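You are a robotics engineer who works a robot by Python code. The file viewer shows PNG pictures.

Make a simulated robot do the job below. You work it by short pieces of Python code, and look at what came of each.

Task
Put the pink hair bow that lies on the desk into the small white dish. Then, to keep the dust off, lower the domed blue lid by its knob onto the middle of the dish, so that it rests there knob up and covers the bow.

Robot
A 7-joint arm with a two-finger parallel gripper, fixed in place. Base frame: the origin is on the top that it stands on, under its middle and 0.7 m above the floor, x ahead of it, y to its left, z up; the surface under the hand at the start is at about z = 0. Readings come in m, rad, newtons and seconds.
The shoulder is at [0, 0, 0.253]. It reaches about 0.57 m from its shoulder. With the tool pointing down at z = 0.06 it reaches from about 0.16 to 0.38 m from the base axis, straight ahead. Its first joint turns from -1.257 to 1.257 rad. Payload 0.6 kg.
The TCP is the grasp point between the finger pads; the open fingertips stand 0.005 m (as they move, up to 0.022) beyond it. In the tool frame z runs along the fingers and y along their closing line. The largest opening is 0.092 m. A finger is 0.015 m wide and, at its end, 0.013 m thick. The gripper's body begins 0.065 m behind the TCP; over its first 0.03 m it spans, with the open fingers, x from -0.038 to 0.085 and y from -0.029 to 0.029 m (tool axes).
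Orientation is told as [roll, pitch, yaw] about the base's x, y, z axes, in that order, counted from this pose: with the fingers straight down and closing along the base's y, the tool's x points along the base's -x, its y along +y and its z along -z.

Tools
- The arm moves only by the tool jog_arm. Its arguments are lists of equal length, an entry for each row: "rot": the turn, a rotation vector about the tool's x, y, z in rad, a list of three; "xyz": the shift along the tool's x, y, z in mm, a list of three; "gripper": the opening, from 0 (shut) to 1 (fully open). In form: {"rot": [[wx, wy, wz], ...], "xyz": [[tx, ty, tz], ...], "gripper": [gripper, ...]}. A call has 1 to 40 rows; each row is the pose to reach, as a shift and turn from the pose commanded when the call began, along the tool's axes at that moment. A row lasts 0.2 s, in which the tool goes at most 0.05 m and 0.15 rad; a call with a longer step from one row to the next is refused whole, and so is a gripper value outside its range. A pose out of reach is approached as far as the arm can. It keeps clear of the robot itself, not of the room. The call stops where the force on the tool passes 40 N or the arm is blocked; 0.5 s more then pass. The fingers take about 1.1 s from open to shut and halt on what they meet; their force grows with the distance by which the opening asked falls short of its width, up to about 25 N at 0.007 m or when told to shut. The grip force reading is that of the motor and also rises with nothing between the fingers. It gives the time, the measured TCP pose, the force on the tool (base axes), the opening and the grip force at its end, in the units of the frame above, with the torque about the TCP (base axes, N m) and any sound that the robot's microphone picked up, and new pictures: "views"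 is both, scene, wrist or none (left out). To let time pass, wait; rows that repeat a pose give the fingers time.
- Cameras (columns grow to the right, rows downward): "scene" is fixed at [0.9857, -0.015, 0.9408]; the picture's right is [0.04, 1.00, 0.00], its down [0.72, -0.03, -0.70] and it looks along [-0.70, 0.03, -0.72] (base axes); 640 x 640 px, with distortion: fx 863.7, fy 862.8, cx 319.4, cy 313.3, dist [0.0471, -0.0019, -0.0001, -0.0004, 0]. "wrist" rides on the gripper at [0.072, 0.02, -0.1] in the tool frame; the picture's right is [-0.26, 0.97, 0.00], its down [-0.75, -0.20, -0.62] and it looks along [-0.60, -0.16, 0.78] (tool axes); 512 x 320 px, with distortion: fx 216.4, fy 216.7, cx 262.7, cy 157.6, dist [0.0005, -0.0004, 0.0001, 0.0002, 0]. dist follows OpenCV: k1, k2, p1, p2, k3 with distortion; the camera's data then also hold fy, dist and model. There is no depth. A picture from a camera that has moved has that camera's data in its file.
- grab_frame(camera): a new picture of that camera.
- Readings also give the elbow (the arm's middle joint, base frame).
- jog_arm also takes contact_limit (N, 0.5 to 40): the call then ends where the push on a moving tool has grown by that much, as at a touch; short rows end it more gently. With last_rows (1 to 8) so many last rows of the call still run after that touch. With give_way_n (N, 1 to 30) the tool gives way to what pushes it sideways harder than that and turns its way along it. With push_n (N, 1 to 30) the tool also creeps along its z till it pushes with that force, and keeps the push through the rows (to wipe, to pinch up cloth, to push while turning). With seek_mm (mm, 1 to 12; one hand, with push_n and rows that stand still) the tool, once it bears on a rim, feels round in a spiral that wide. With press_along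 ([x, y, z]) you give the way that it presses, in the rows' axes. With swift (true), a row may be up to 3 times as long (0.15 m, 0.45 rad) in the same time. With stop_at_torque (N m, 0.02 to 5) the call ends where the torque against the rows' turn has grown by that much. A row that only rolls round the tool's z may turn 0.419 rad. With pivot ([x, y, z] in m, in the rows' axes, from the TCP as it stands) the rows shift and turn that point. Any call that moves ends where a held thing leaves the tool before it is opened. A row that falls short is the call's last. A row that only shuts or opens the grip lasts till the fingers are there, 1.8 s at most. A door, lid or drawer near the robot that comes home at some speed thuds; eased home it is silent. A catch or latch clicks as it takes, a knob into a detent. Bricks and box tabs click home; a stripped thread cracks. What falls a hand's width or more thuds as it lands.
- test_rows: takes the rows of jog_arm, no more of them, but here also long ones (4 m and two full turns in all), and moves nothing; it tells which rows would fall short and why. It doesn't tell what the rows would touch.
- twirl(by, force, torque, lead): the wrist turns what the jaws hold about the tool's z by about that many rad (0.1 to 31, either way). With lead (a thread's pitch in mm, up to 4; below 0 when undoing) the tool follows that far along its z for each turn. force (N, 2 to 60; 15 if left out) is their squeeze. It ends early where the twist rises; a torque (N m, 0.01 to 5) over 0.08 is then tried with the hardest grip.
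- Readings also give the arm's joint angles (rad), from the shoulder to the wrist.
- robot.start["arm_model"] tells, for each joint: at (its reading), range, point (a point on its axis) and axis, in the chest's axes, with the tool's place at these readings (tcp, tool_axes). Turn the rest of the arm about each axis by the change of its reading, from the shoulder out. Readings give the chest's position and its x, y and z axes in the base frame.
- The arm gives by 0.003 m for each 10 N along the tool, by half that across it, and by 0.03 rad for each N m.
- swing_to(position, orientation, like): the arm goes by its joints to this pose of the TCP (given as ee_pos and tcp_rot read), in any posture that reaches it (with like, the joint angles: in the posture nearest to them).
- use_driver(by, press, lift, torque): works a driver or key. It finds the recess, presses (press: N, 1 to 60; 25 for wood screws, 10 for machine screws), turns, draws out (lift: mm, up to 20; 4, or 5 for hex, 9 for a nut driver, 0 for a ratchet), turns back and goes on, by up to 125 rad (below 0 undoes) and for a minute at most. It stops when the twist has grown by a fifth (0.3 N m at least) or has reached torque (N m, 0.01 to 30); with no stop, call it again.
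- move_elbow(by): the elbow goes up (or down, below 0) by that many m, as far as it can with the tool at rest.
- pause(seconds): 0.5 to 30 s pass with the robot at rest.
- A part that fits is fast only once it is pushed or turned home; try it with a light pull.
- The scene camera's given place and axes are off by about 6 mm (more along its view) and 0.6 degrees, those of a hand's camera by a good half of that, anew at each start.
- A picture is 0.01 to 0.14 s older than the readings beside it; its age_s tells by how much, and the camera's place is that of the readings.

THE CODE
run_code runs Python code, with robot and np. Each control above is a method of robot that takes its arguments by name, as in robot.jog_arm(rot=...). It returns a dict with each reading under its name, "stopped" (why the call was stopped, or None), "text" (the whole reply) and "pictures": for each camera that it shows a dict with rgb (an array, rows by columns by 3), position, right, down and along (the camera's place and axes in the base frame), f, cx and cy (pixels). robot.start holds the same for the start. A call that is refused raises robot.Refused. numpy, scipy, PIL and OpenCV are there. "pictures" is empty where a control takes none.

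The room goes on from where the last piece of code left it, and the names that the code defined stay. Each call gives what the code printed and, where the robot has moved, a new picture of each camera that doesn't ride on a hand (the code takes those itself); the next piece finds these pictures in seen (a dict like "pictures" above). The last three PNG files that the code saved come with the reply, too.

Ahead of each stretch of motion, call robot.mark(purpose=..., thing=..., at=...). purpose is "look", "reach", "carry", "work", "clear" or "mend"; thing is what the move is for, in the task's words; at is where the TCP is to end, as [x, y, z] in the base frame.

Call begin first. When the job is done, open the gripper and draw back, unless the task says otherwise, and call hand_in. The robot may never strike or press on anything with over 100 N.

Request:
begin()

```text
The code runs in /workdir/runs/start0.
t: 0.0
ee_pos: [0.2821, -0.0293, 0.2322]
tcp_rot: [0.001, 0.0, 0.001]
ft_force: [-0.6, 0.3, -0.2]
wrist_torque: [0.01, 0.01, -0.06]
opening: 0.0918
gripper_force: 0.0
joint angles: [0.099, 0.386, 0.002, 1.326, 0.003, 1.429, -0.101]
elbow: [0.0917, -0.0061, 0.4185]
chest position: [0.0005, -0.0003, 0.2531]
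chest axes: [[1.0, 0.0, 0.0], [0.0, 1.0, 0.0], [0.0, 0.0, 1.0]]
at 0 s; pictures: scene
```

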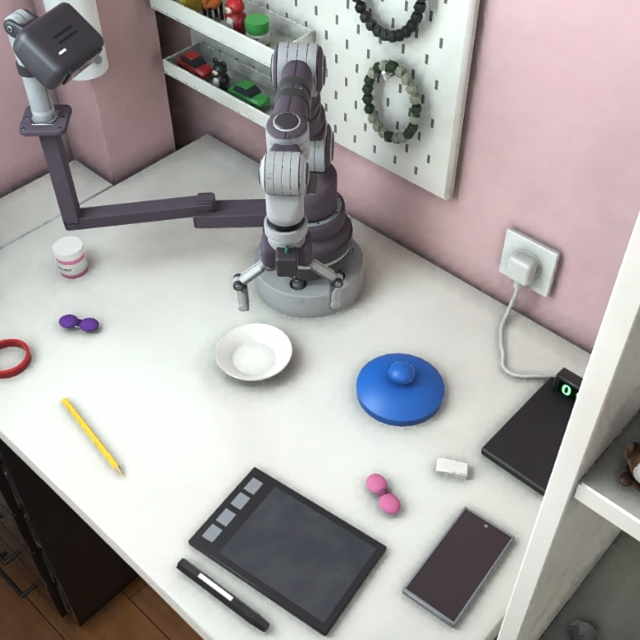

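```python
from PIL import Image
import cv2
print(robot.start.keys())
print(robot.start['arm_model'])
s=robot.grab_frame(camera='scene'); w=robot.grab_frame(camera='wrist')
print(s.keys())
S=s['pictures']['scene']; W=w['pictures']['wrist']
for p in (S,W): print({k:v for k,v in p.items() if k!='rgb'})
Image.fromarray(W['rgb']).resize((1024,640),Image.LANCZOS).save('w.png')
Image.fromarray(S['rgb'][290:550,190:480]).resize((1160,1040),Image.LANCZOS).save('s.png')
```

```text
dict_keys(['stopped', 'text', 't', 'ee_pos', 'tcp_rot', 'ft_force', 'wrist_torque', 'opening', 'gripper_force', 'joint angles', 'elbow', 'chest position', 'chest axes', 'pictures', 'arm_model'])
{'at': [0.10018, 0.38519, 0.00192, 1.32715, 0.00367, 1.42942, -0.1021], 'range': [[-1.20428, 1.20428], [-1.46608, 2.05949], [-2.56563, 2.56563], [0.03491, 2.56563], [-1.46608, 1.46608], [-2.00713, 2.00713], [-3.00197, 3.00197]], 'point': [[0.0, 0.0, -0.103], [0.0, 0.0, 0.0], [0.0213, -0.0021, 0.0528], [0.0919, -0.0092, 0.1676], [0.2359, -0.0234, 0.1698], [0.2822, -0.0282, 0.1632], [0.2822, -0.0281, 0.1052]], 'axis': [[0.0, 0.0, -1.0], [0.1, 0.995, 0.0], [0.3739, -0.0376, 0.9267], [0.0982, 0.9952, 0.0007], [-0.1404, 0.0146, -0.99], [0.1018, 0.9948, 0.0002], [-0.0002, 0.0002, -1.0]], 'slides': [False, False, False, False, False, False, False], 'tcp': [0.2822, -0.0281, -0.0208], 'tool_axes': [[-1.0, 0.0, 0.0002], [0.0, 1.0, 0.0002], [-0.0002, 0.0002, -1.0]]}
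dict_keys(['stopped', 'text', 'taken', 'pictures'])
{'position': array([ 0.9857, -0.015 ,  0.9408]), 'right': array([0.0409, 0.9992, 0.    ]), 'down': array([ 0.7159, -0.0293, -0.6975]), 'along': array([-0.697 ,  0.0285, -0.7165]), 'f': 863.7, 'cx': 319.4, 'cy': 313.3, 'fy': 862.8, 'dist': array([ 0.0471, -0.0019, -0.0001, -0.0004,  0.    ]), 'model': 'radial', 'age_s': 0.116}
{'position': array([ 0.2085, -0.0079,  0.3313]), 'right': array([ 0.2629,  0.9648, -0.001 ]), 'down': array([ 0.7537, -0.2047,  0.6246]), 'along': array([ 0.6024, -0.165 , -0.781 ]), 'f': 216.4, 'cx': 262.7, 'cy': 157.6, 'fy': 216.7, 'dist': array([ 0.0005, -0.0004,  0.0001,  0.0002,  0.    ]), 'model': 'radial', 'age_s': 0.122}
at 0 s; pictures: w.png, s.png
```

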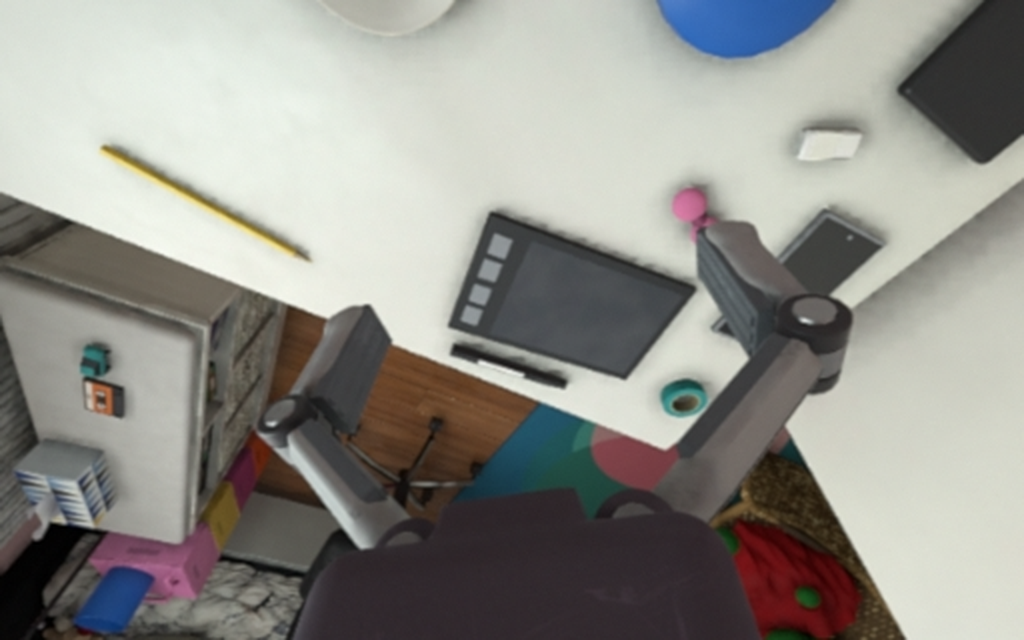

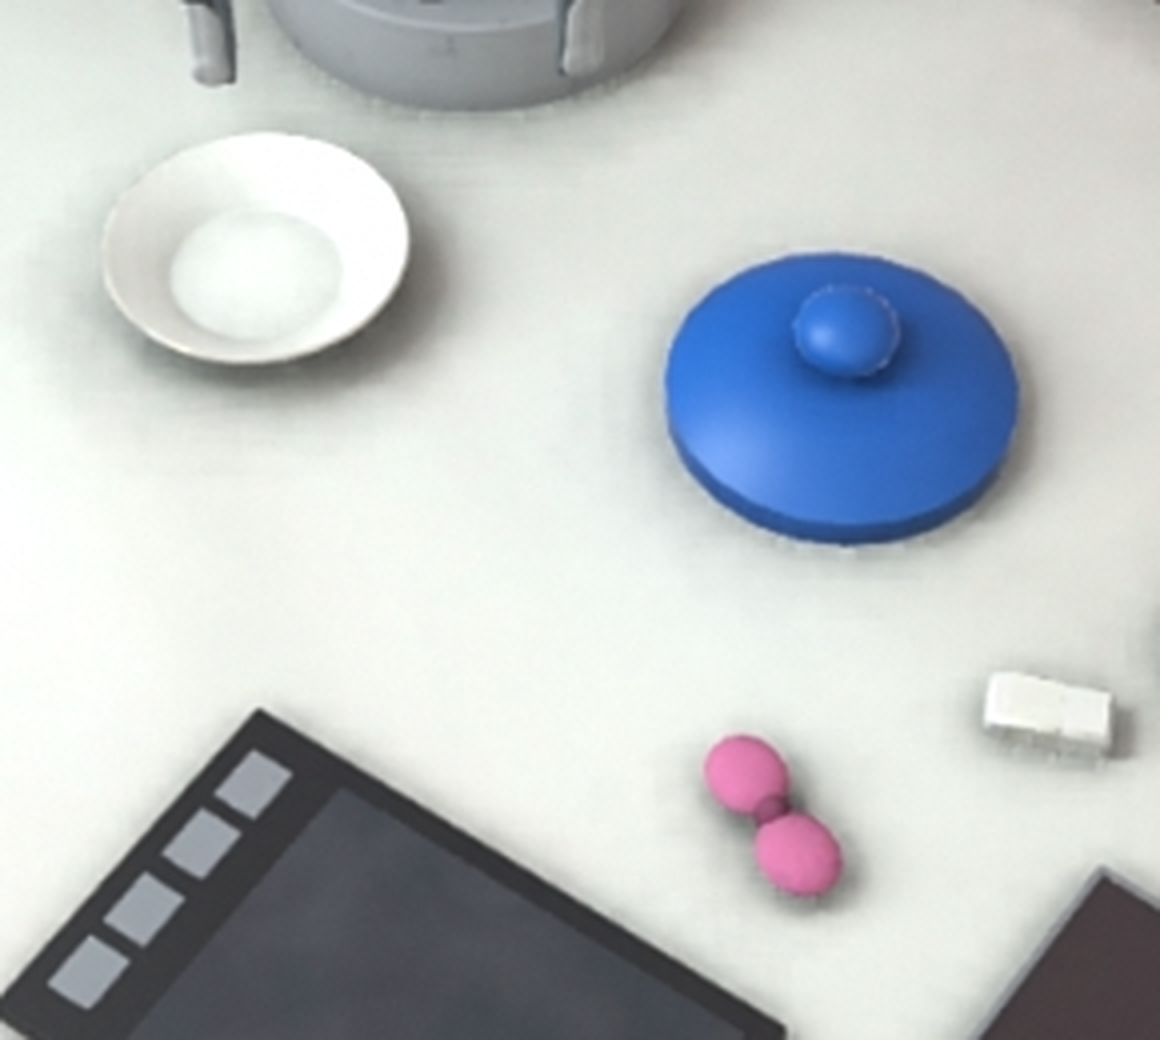

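```python
from scipy.spatial.transform import Rotation as Rot
from scipy.optimize import least_squares
def K(p): return np.array([[p['f'],0,p['cx']],[0,p['fy'],p['cy']],[0,0,1.]])
def Rc(p):
    R=np.array([p['right'],p['down'],p['along']]); u,s_,vt=np.linalg.svd(R); return u@vt
def ray(p,uv):
    n=cv2.undistortPoints(np.array(uv,float).reshape(-1,1,2),K(p),np.array(p['dist'])).reshape(-1,2)
    d=np.c_[n,np.ones(len(n))]@Rc(p); return d/np.linalg.norm(d,axis=1)[:,None]
def onz(p,uv,z):
    d=ray(p,uv); return p['position']+d*((z-p['position'][2])/d[:,2])[:,None]
def proj(p,X):
    X=np.array(X,float).reshape(-1,3); c=(X-p['position'])@Rc(p).T
    return cv2.projectPoints(c,np.zeros(3),np.zeros(3),K(p),np.array(p['dist']))[0].reshape(-1,2)
def tri(obs):
    A=np.zeros((3,3));b=np.zeros(3)
    for p,uv in obs:
        d=ray(p,uv)[0];M=np.eye(3)-np.outer(d,d);A+=M;b+=M@p['position']
    X=np.linalg.solve(A,b)
    return X,[proj(p,X)[0]-np.array(uv) for p,uv in obs]
def crop(p,x0,y0,x1,y1,k,name):
    Image.fromarray(p['rgb'][y0:y1,x0:x1]).resize(((x1-x0)*k,(y1-y0)*k),Image.BICUBIC).save(name)
np.set_printoptions(precision=4,suppress=True)
sc=lambda x,y:(190+(x+.5)/4-.5,290+(y+.5)/4-.5)
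wc=lambda x,y:((x+.5)/2-.5,(y+.5)/2-.5)
print('lobe',tri([(S,sc(746,773)),(W,wc(689,204))]))
print('tablet',tri([(S,sc(259,709)),(W,wc(492,212))]))
print('tablet2',tri([(S,sc(786,1027)),(W,wc(696,287))]))
print('phone',tri([(S,sc(1103,868)),(W,wc(826,208))]))
print('pencil',tri([(S,(124,476)),(W,wc(311,261))]))
print('pencil2',tri([(S,(65,401)),(W,wc(102,150))]))
print('bow',onz(S,[sc(746,773),sc(771,810),sc(798,853)],0.008))
for z in (0.02,0.03): print('dish',onz(S,[sc(103,250),sc(410,243),sc(265,132),sc(250,364)],z))
print('lid',onz(S,[sc(666,385),sc(1018,395),sc(842,253),sc(842,525)],0.01))
print(onz(S,[sc(847,330)],0.045))
crop(S,355,460,415,530,14,'a.png');crop(S,205,310,305,395,10,'b.png');crop(S,345,340,455,435,10,'c.png')
```

```text
lobe (array([0.3817, 0.0797, 0.0095]), [array([-1.3065,  0.3403]), array([ 1.1336, -0.3058])])
tablet (array([ 0.3487, -0.0736,  0.0066]), [array([-0.8567, -0.135 ]), array([ 0.678 , -0.1312])])
tablet2 (array([0.468 , 0.0841, 0.0058]), [array([-1.4988,  0.3599]), array([ 1.0632, -0.21  ])])
phone (array([0.4171, 0.1877, 0.004 ]), [array([-1.2245,  0.6284]), array([ 1.2683, -0.3256])])
pencil (array([ 0.3523, -0.2405,  0.0042]), [array([-1.6223, -0.9745]), array([ 1.5013, -0.1646])])
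pencil2 (array([ 0.2276, -0.3344,  0.0062]), [array([-1.1656, -1.2662]), array([2.1924, 0.1807])])
bow [[0.3803 0.0815 0.008 ]
 [0.3941 0.0881 0.008 ]
 [0.4098 0.0951 0.008 ]]
dish [[ 0.1611 -0.1295  0.02  ]
 [ 0.1623 -0.0203  0.02  ]
 [ 0.1054 -0.0726  0.02  ]
 [ 0.2161 -0.0766  0.02  ]]
dish [[ 0.1701 -0.1283  0.03  ]
 [ 0.1713 -0.0202  0.03  ]
 [ 0.1149 -0.0719  0.03  ]
 [ 0.2245 -0.0759  0.03  ]]
lid [[0.2232 0.0673 0.01  ]
 [0.2325 0.1887 0.01  ]
 [0.1645 0.1349 0.01  ]
 [0.2859 0.1219 0.01  ]]
[[0.2303 0.1272 0.045 ]]
at 0 s; pictures: a.png, b.png, c.png
```

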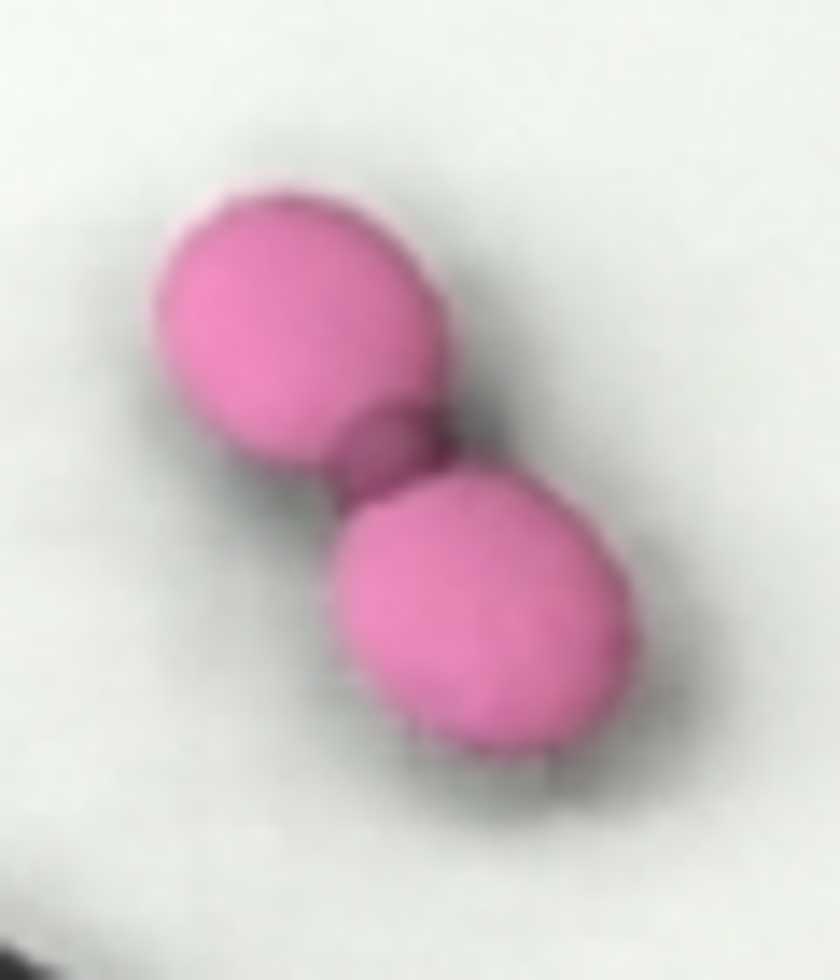

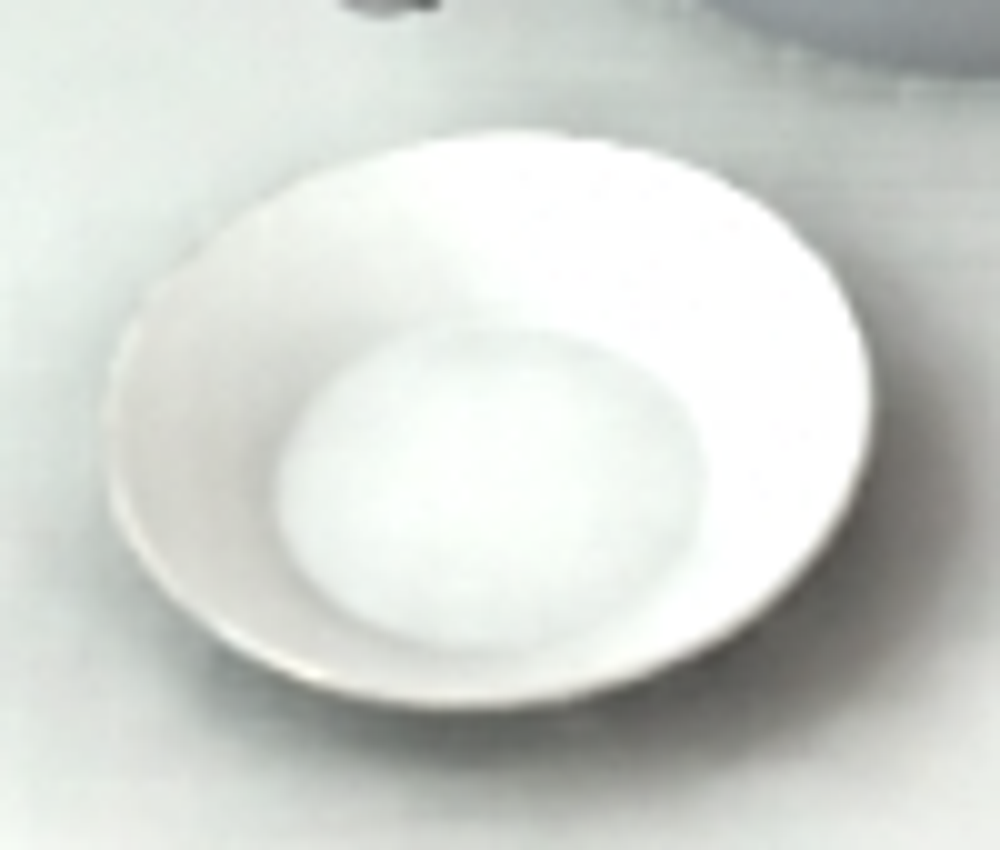

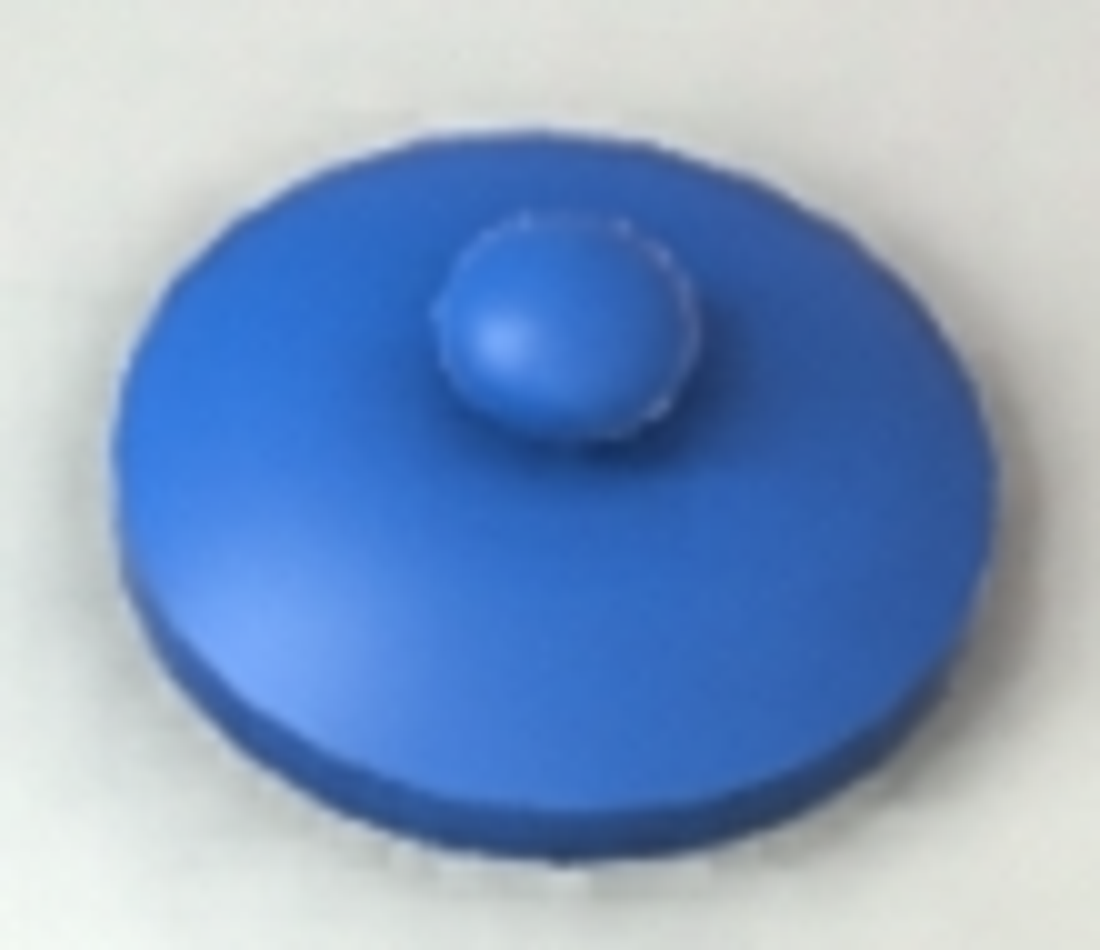

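```python
R0=np.diag([-1.,1,-1])
def Rrpy(r): return Rot.from_euler('xyz',r).as_matrix()@R0
def Rt(yaw,lean=0): # lean>0: fingers point outward (+x)
    return Rrpy([0,-np.radians(lean),np.radians(yaw)])
cmd={'p':np.array(robot.start['ee_pos']),'R':Rrpy(robot.start['tcp_rot']),'g':1.0}
def rows(poses):
    return dict(rot=[Rot.from_matrix(cmd['R'].T@R).as_rotvec().tolist() for p,R,g in poses],
                xyz=[(cmd['R'].T@(np.array(p)-cmd['p'])*1000).tolist() for p,R,g in poses],
                gripper=[float(g) for p,R,g in poses])
for lean in (0,5,10,15,20):
    for z in (0.024,0.08):
        print('bow',lean,z,robot.test_rows(**rows([([0.395-0.015*np.sin(np.radians(lean)),0.086,z],Rt(24.7,lean),.5)]))['text'])
for lean in (0,5,10,15,20):
    for z in (0.03,0.10):
        print('dish',lean,z,robot.test_rows(**rows([([0.166,-0.075,z],Rt(-24,lean),.5)]))['text'])
```

```text
bow 0 0.024 would fall short: row 1 (row 1: the arm is stretched; short by 0.045 m and 0.07 rad; no clear posture reaches the last pose from here; it does with the tool turned by [0.227, -0.471, 0.0] rad about the base axes)
bow 0 0.08 would fall short: row 1 (row 1: the arm is stretched; short by 0.04 m and 0.07 rad; no clear posture reaches the last pose from here; it does with the tool turned by [0.227, -0.471, 0.0] rad about the base axes)
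bow 5 0.024 would fall short: row 1 (row 1: the arm is stretched; short by 0.017 m and 0.035 rad; no clear posture reaches the last pose from here; it does with the tool turned by [0.105, -0.244, 0.0] rad about the base axes)
bow 5 0.08 would fall short: row 1 (row 1: the arm is stretched; short by 0.011 m and 0.017 rad; no clear posture reaches the last pose from here; it does with the tool turned by [0.105, -0.244, 0.0] rad about the base axes)
bow 10 0.024 every row is in reach
bow 10 0.08 every row is in reach
bow 15 0.024 every row is in reach
bow 15 0.08 every row is in reach
bow 20 0.024 every row is in reach
bow 20 0.08 every row is in reach
dish 0 0.03 every row is in reach
dish 0 0.1 every row is in reach
dish 5 0.03 every row is in reach
dish 5 0.1 every row is in reach
dish 10 0.03 would fall short: row 1 (row 1: the arm would meet the robot's body; short by 0.006 m and 0.017 rad; no clear posture reaches the last pose from here; it does with the tool turned by [-0.227, 0.105, -0.052] rad about the base axes)
dish 10 0.1 every row is in reach
dish 15 0.03 would fall short: row 1 (row 1: joint 4 at its end (1 is at the shoulder); short by 0.023 m and 0.052 rad; no clear posture reaches the last pose from here; it does with the tool turned by [-0.227, 0.105, -0.07] rad about the base axes)
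dish 15 0.1 would fall short: row 1 (row 1: joint 4 at its end (1 is at the shoulder); short by 0.017 m and 0.052 rad; no clear posture reaches the last pose from here; it does with the tool turned by [-0.087, 0.244, -0.052] rad about the base axes)
dish 20 0.03 would fall short: row 1 (row 1: joint 4 at its end (1 is at the shoulder); short by 0.049 m and 0.105 rad; no clear posture reaches the last pose from here; it does with the tool turned by [-0.087, 0.244, -0.07] rad about the base axes)
dish 20 0.1 would fall short: row 1 (row 1: joint 4 at its end (1 is at the shoulder); short by 0.031 m and 0.087 rad; no clear posture reaches the last pose from here; it does with the tool turned by [-0.087, 0.244, -0.07] rad about the base axes)
at 0 s; pictures: scene
```

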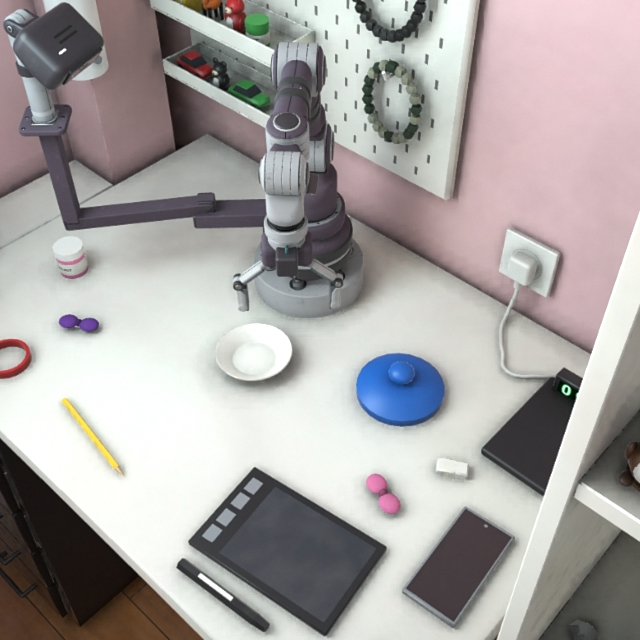

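```python
from scipy.spatial.transform import Slerp
def ease(t): return t*t*(3-2*t)
def line(p,R,g,n,via=None):
    sl=Slerp([0,1],Rot.from_matrix([cmd['R'],R])); out=[]
    pts=[cmd['p']]+[np.array(v) for v in (via or [])]+[np.array(p)]
    for i in range(1,n+1):
        s=ease(i/n); q=list(pts)
        while len(q)>1: q=[a*(1-s)+b*s for a,b in zip(q,q[1:])]
        out.append((q[0],sl(s).as_matrix(),cmd['g']+(g-cmd['g'])*min(1,i/max(1,n-2))))
    return out
def go(poses,**kw):
    r=robot.jog_arm(**rows(poses),**kw)
    if r['stopped'] is None: cmd.update(p=np.array(poses[-1][0]),R=poses[-1][1],g=poses[-1][2])
    else: cmd.update(p=np.array(r['ee_pos']),R=Rrpy(r['tcp_rot']),g=poses[-1][2])
    print(r['text']); return r
Rb=Rt(24.7,11)
bow=np.array([0.395,0.087,0.008])
pre=bow-Rb[:,2]*0.075
P=line(pre,Rb,0.52,10,via=[[0.36,0.07,0.19]])
print(robot.test_rows(**rows(P))['text'])
robot.mark(purpose='reach',thing='pink hair bow',at=(bow-Rb[:,2]*0.017).tolist())
r=go(P,views='both'); print(pre)
S1=r['pictures']['scene'];W1=r['pictures']['wrist'];r1=r
crop(W1,0,0,512,320,3,'w.png');crop(S1,320,380,450,540,7,'a.png')
```

```text
every row is in reach
t: 2.5
ee_pos: [0.3811, 0.0841, 0.0828]
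tcp_rot: [0.004, -0.191, 0.426]
ft_force: [0.1, 0.0, 0.5]
wrist_torque: [0.0, -0.02, -0.01]
opening: 0.0475
gripper_force: 0.0
joint angles: [-0.173, 1.051, 0.019, 0.983, -0.052, 0.923, -0.202]
elbow: [0.1735, 0.0282, 0.3281]
joints allow a turn about the tool's z of: [4.189, -3.84]
chest position: [0.0005, -0.0003, 0.2531]
chest axes: [[1.0, 0.0, 0.0], [0.0, 1.0, 0.0], [0.0, 0.0, 1.0]]
[0.382  0.081  0.0816]
at 3 s; pictures: scene, w.png, a.png
```

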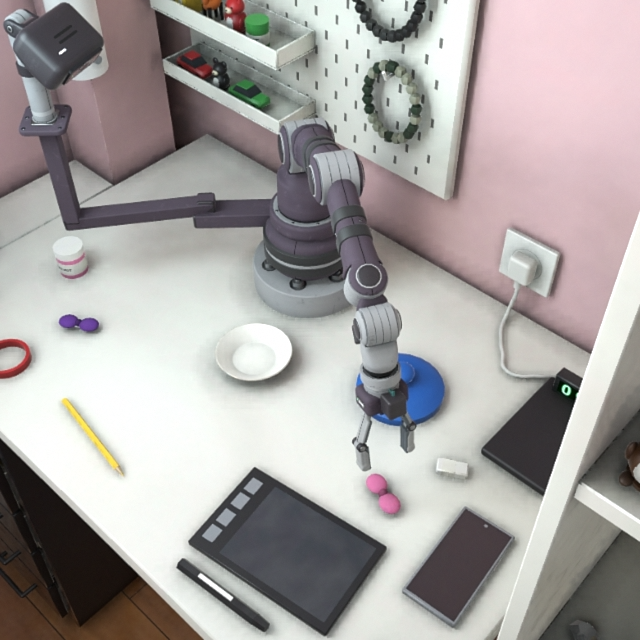

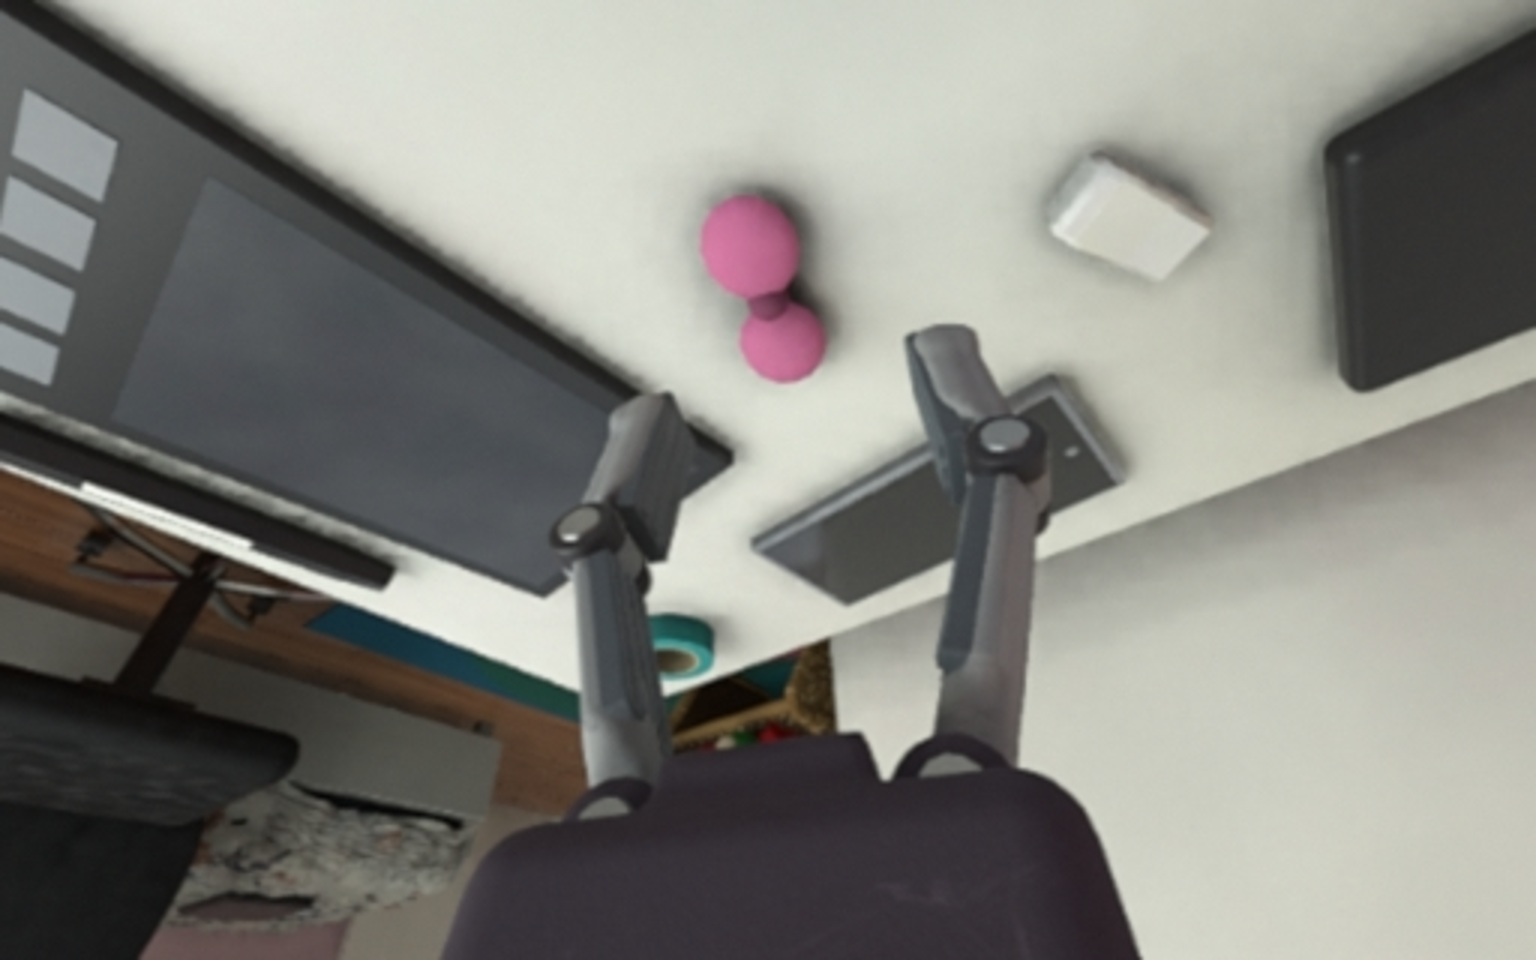

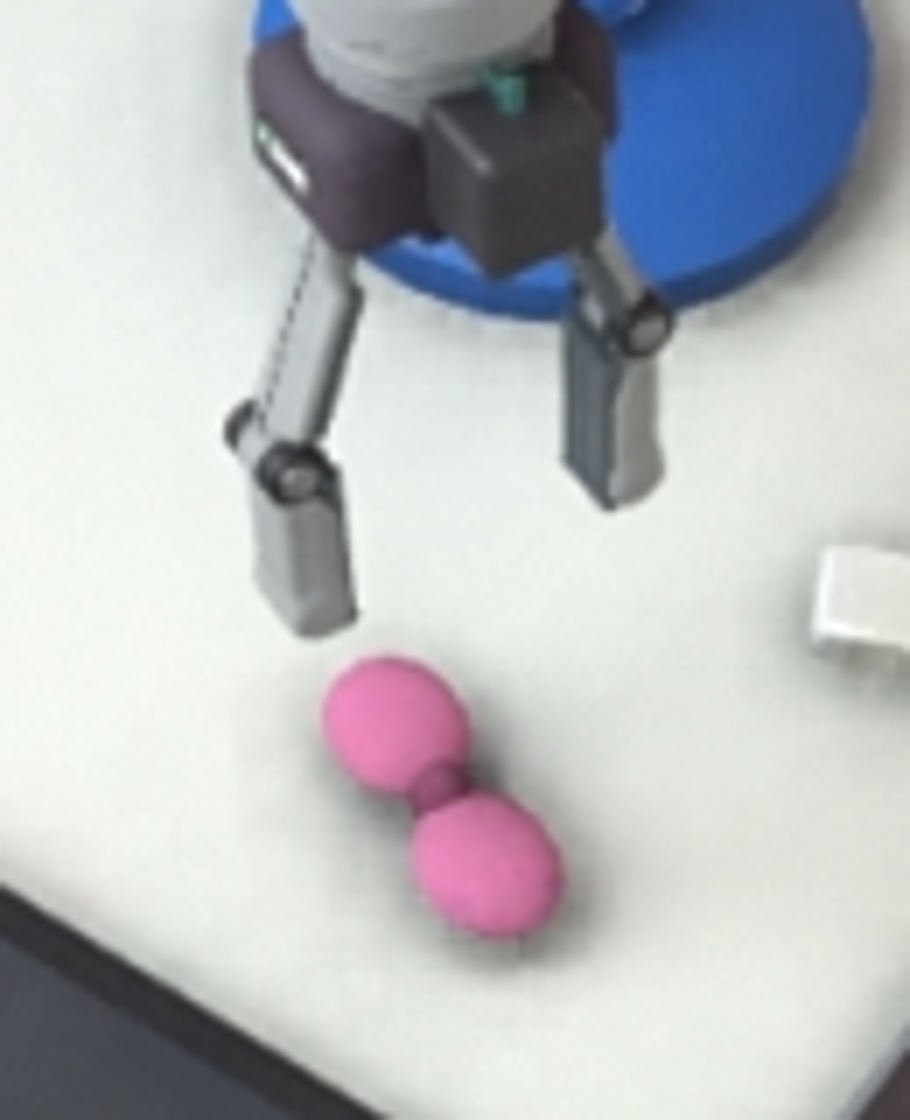

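```python
W1=robot.grab_frame(camera='wrist')['pictures']['wrist']; S1=robot.grab_frame(camera='scene')['pictures']['scene']
print({k:v for k,v in W1.items() if k!='rgb'})
w3=lambda x,y:((x+.5)/3-.5,(y+.5)/3-.5)
a7=lambda x,y:(320+(x+.5)/7-.5,380+(y+.5)/7-.5)
print('lobe1',tri([(S,sc(746,773)),(W,wc(689,204)),(W1,w3(750,246))]))
print('lobe1 ww',tri([(W,wc(689,204)),(W1,w3(750,246))]))
print('lobe2',tri([(S,sc(798,853)),(W1,w3(783,341))]))
print(onz(W1,[w3(750,246),w3(768,301),w3(783,341)],0.008))
def tool(r,X): return (np.array(X)-np.array(r['ee_pos']))@Rrpy(r['tcp_rot'])
def fromtool(r,X): return np.array(X)@Rrpy(r['tcp_rot']).T+np.array(r['ee_pos'])
print('cam in tool',tool(r1,W1['position']),tool(robot.start,W['position']))
X,e=tri([(S1,a7(562,462)),(W1,w3(907,337))]);print(tool(r1,X),e)
for z in (0.015,0.018,0.021):
    pts=fromtool(r1,[[.0075,.02375,z],[.0075,-.02375,z],[-.0075,.02375,z],[-.0075,-.02375,z]])
    print(z,((proj(W1,pts)+.5)*3-.5).round().tolist(),((proj(S1,pts)-[320,380]+.5)*7-.5).round().tolist())
crop(W1,170,50,370,200,7,'w.png');crop(W,110,90,440,240,4,'a.png');crop(S,225,245,355,325,10,'b.png')
```

```text
{'position': array([0.2916, 0.0627, 0.1676]), 'right': array([-0.1677,  0.9846,  0.0511]), 'down': array([0.6502, 0.0715, 0.7564]), 'along': array([ 0.741 ,  0.16  , -0.6521]), 'f': 216.4, 'cx': 262.7, 'cy': 157.6, 'fy': 216.7, 'dist': array([ 0.0005, -0.0004,  0.0001,  0.0002,  0.    ]), 'model': 'radial', 'age_s': 0.129}
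lobe1 (array([0.3816, 0.0783, 0.0097]), [array([-2.3846,  0.2297]), array([ 0.2809, -0.0833]), array([3.2282, 0.6399])])
lobe1 ww (array([0.3753, 0.0748, 0.0209]), [array([-0.0523, -0.1553]), array([0.0136, 0.3558])])
lobe2 (array([0.4111, 0.0921, 0.0096]), [array([-2.1875,  0.3118]), array([2.9718, 0.4836])])
[[0.3824 0.0758 0.008 ]
 [0.3987 0.0831 0.008 ]
 [0.4122 0.0896 0.008 ]]
cam in tool [ 0.0726  0.0179 -0.1003] [ 0.0736  0.0216 -0.0991]
[0.0082 0.0273 0.0172] [array([-1.9508,  0.6742]), array([4.2724, 0.5082])]
0.015 [[904.0, 351.0], [679.0, 404.0], [915.0, 413.0], [703.0, 459.0]] [[532.0, 468.0], [295.0, 570.0], [577.0, 521.0], [337.0, 625.0]]
0.018 [[902.0, 344.0], [681.0, 396.0], [913.0, 405.0], [704.0, 451.0]] [[533.0, 480.0], [296.0, 582.0], [577.0, 533.0], [338.0, 637.0]]
0.021 [[900.0, 337.0], [683.0, 389.0], [911.0, 397.0], [706.0, 443.0]] [[534.0, 492.0], [297.0, 595.0], [578.0, 545.0], [339.0, 650.0]]
at 3 s; pictures: w.png, a.png, b.png
```

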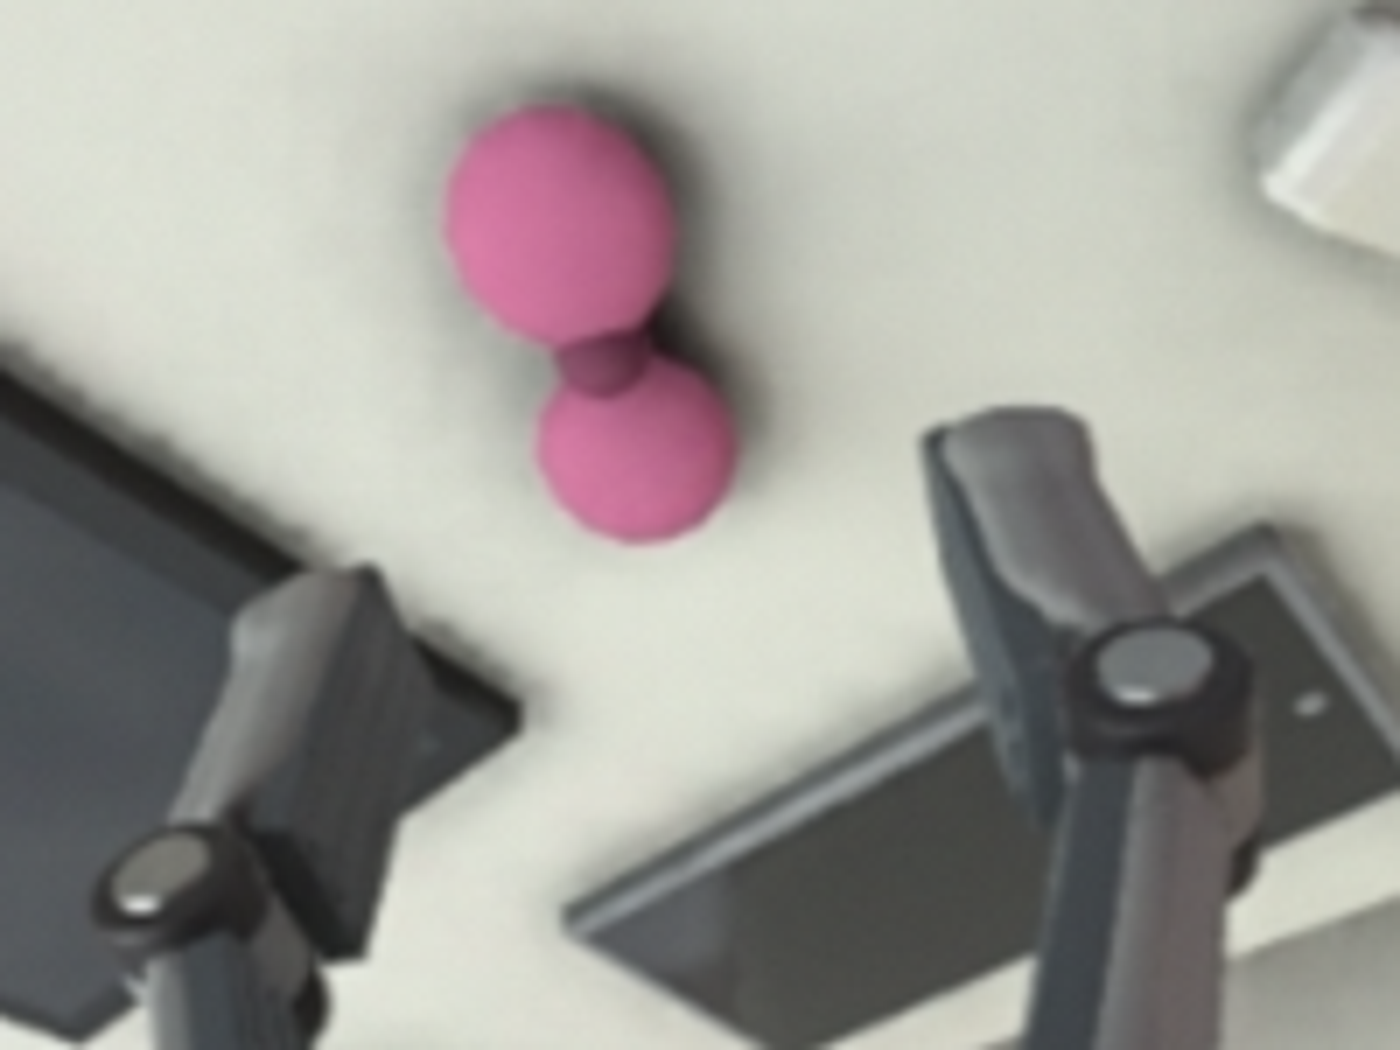

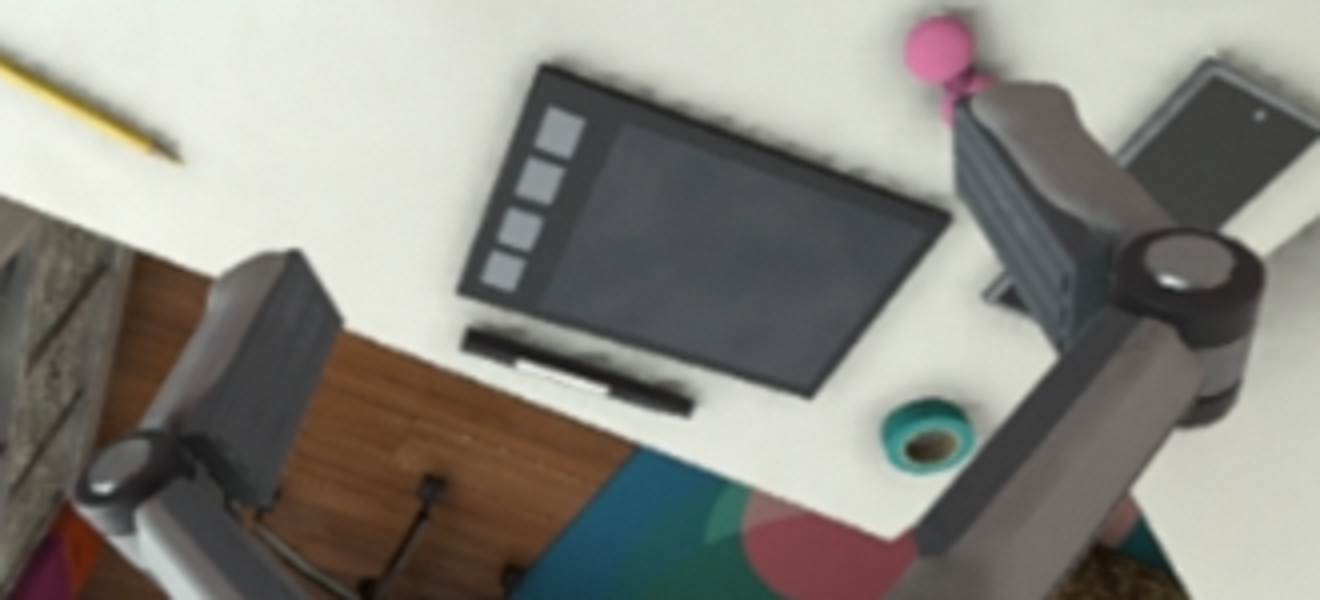

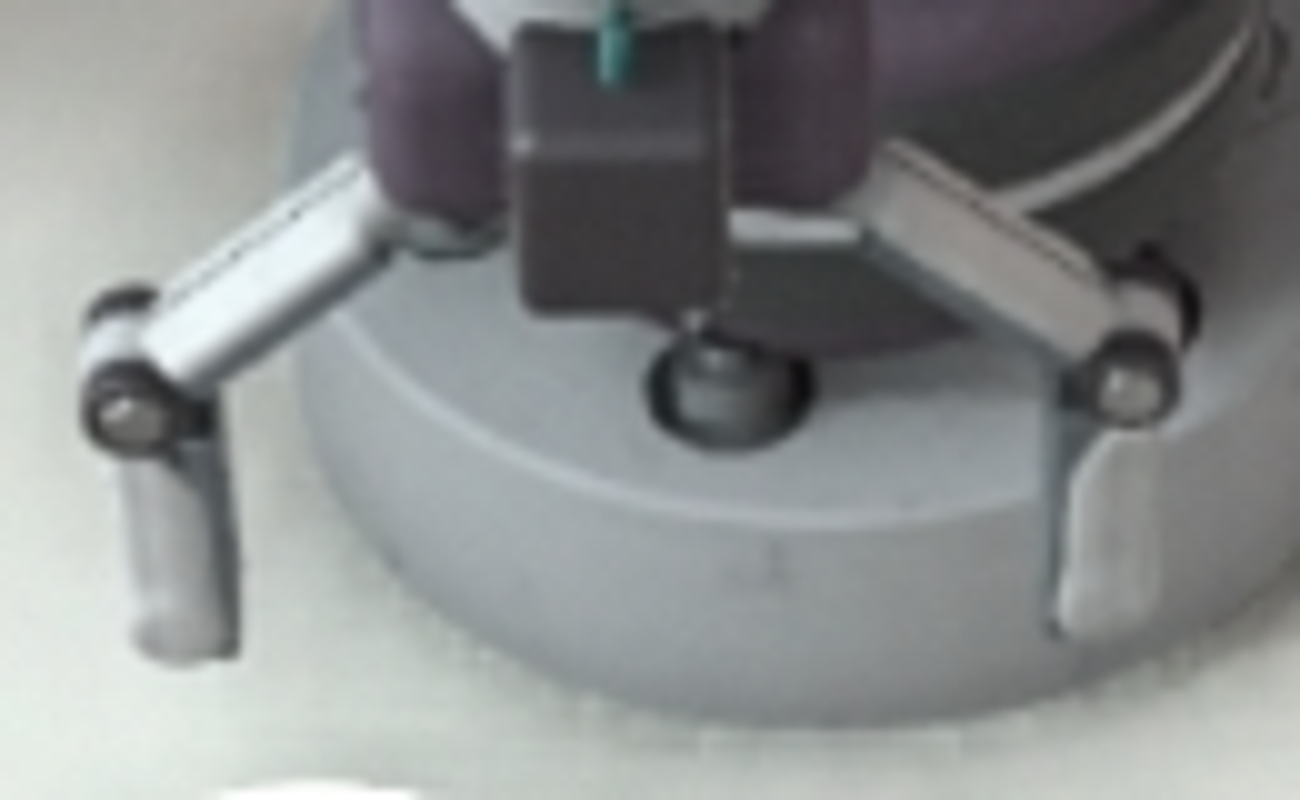

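```python
bow=np.array([0.398,0.083,0.008])
off=np.array([-0.0005,0.0013,0.0008])
tg=bow-Rb[:,2]*0.018
P=line(tg-off,Rb,0.52,7)
print(robot.test_rows(**rows(P))['text'],tg)
robot.mark(purpose='reach',thing='pink hair bow',at=tg.tolist())
r2=go(P,views='both')
S2=r2['pictures']['scene'];W2=r2['pictures']['wrist']
crop(W2,150,30,390,220,6,'w.png');crop(S2,330,430,440,540,9,'a.png')
print(W2['position'])
```

```text
every row is in reach [0.3949 0.0816 0.0257]
t: 4.3
ee_pos: [0.3948, 0.0821, 0.0246]
tcp_rot: [0.004, -0.189, 0.426]
ft_force: [0.1, 0.1, 0.3]
wrist_torque: [-0.02, 0.01, 0.01]
opening: 0.0475
gripper_force: 0.0
joint angles: [-0.166, 1.354, 0.021, 0.688, -0.051, 0.916, -0.215]
elbow: [0.1868, 0.0327, 0.2716]
joints allow a turn about the tool's z of: [3.84, -3.316]
chest position: [0.0005, -0.0003, 0.2531]
chest axes: [[1.0, 0.0, 0.0], [0.0, 1.0, 0.0], [0.0, 0.0, 1.0]]
[0.3055 0.0601 0.1114]
at 4 s; pictures: scene, w.png, a.png
```

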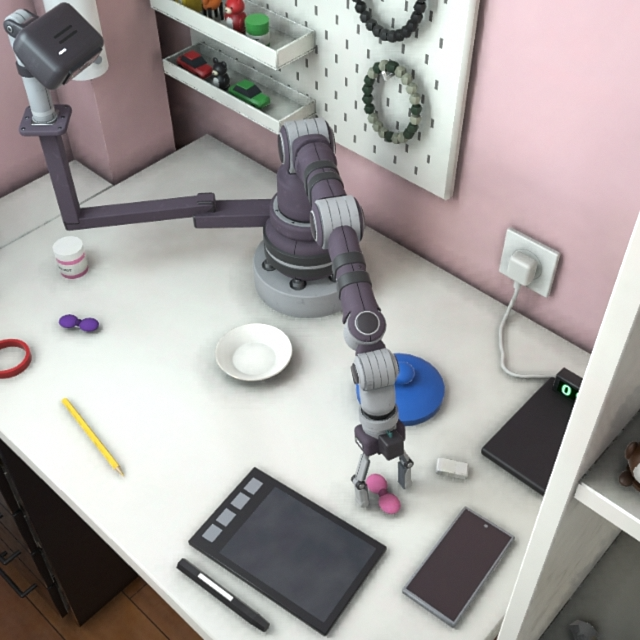

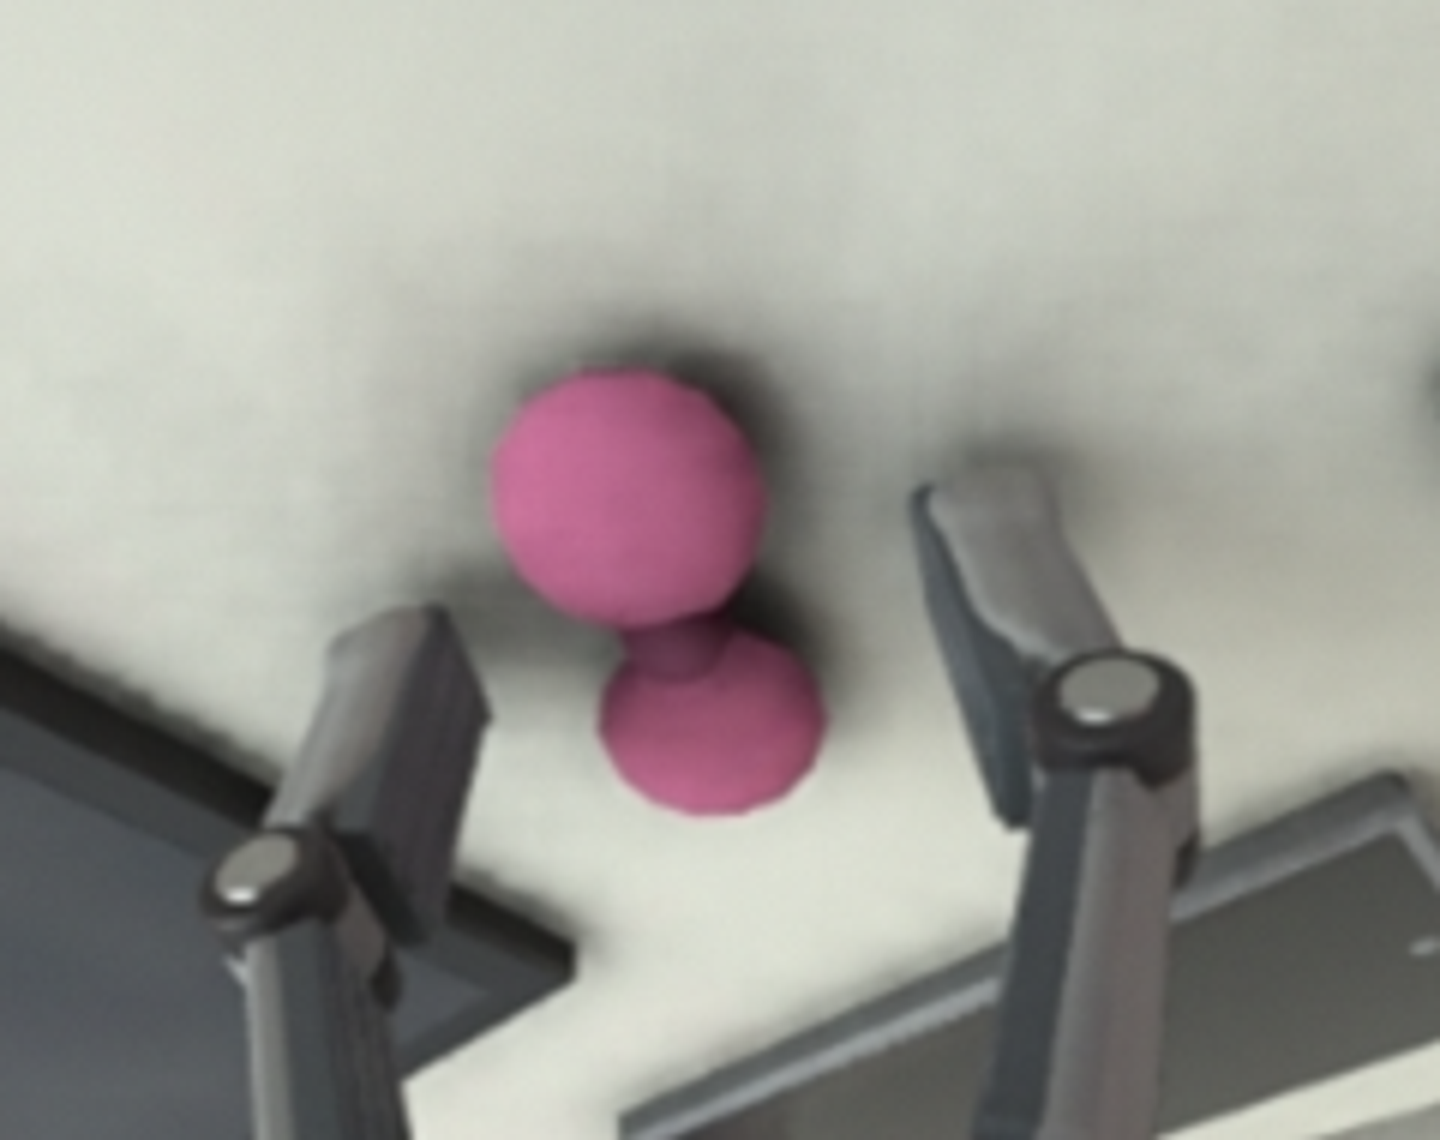

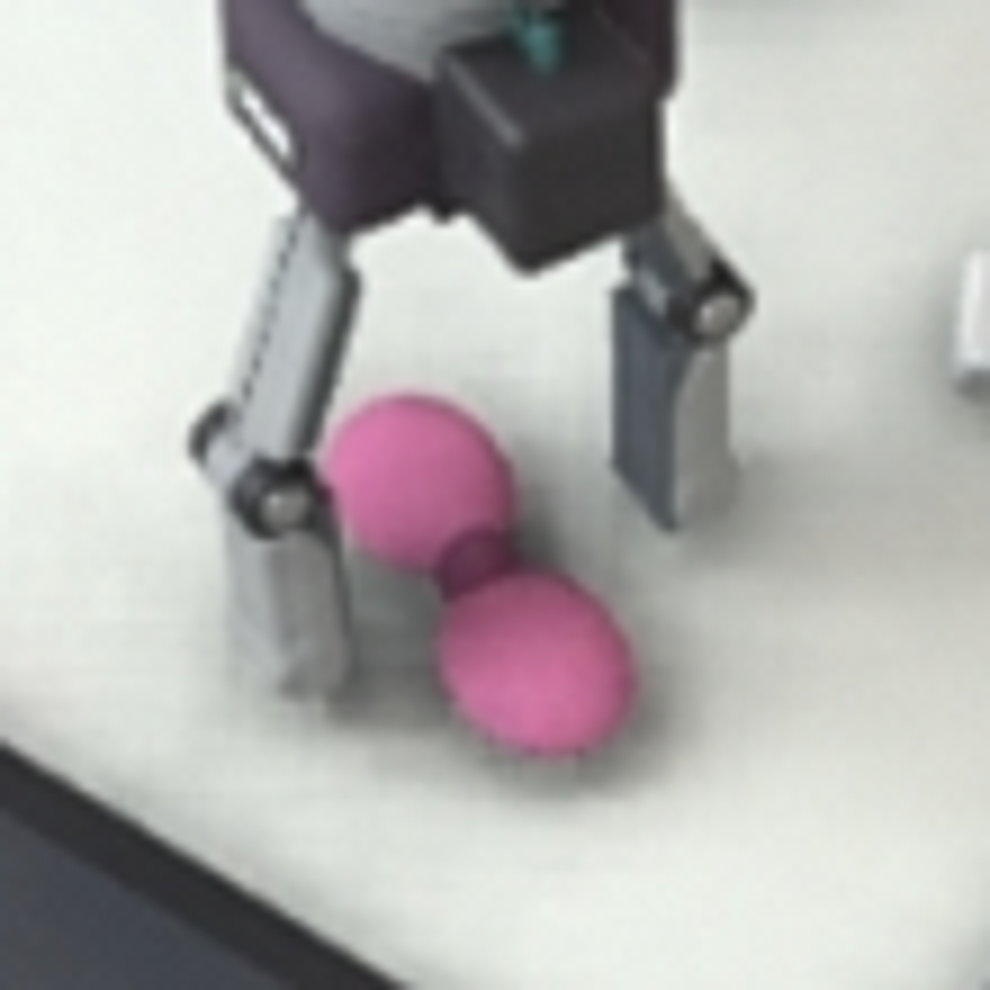

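```python
r3=go([(cmd['p'],Rb,0.15)],views='both')
S3=r3['pictures']['scene'];W3=r3['pictures']['wrist']
crop(W3,150,30,390,220,5,'w.png');crop(S3,330,430,440,540,9,'a.png');crop(W2,0,0,512,320,3,'b.png')
```

```text
t: 6.1
ee_pos: [0.3949, 0.082, 0.0246]
tcp_rot: [0.004, -0.191, 0.426]
ft_force: [-0.3, 0.8, -0.1]
mean force: [-0.22, -0.14, 0.22]
wrist_torque: [-0.04, 0.02, 0.01]
opening: 0.02
gripper_force: 16.5
joint angles: [-0.166, 1.354, 0.021, 0.688, -0.051, 0.916, -0.215]
elbow: [0.1868, 0.0327, 0.2716]
joints allow a turn about the tool's z of: [3.84, -3.316]
chest position: [0.0005, -0.0003, 0.2531]
chest axes: [[1.0, 0.0, 0.0], [0.0, 1.0, 0.0], [0.0, 0.0, 1.0]]
at 6 s; pictures: scene, w.png, a.png, b.png
```

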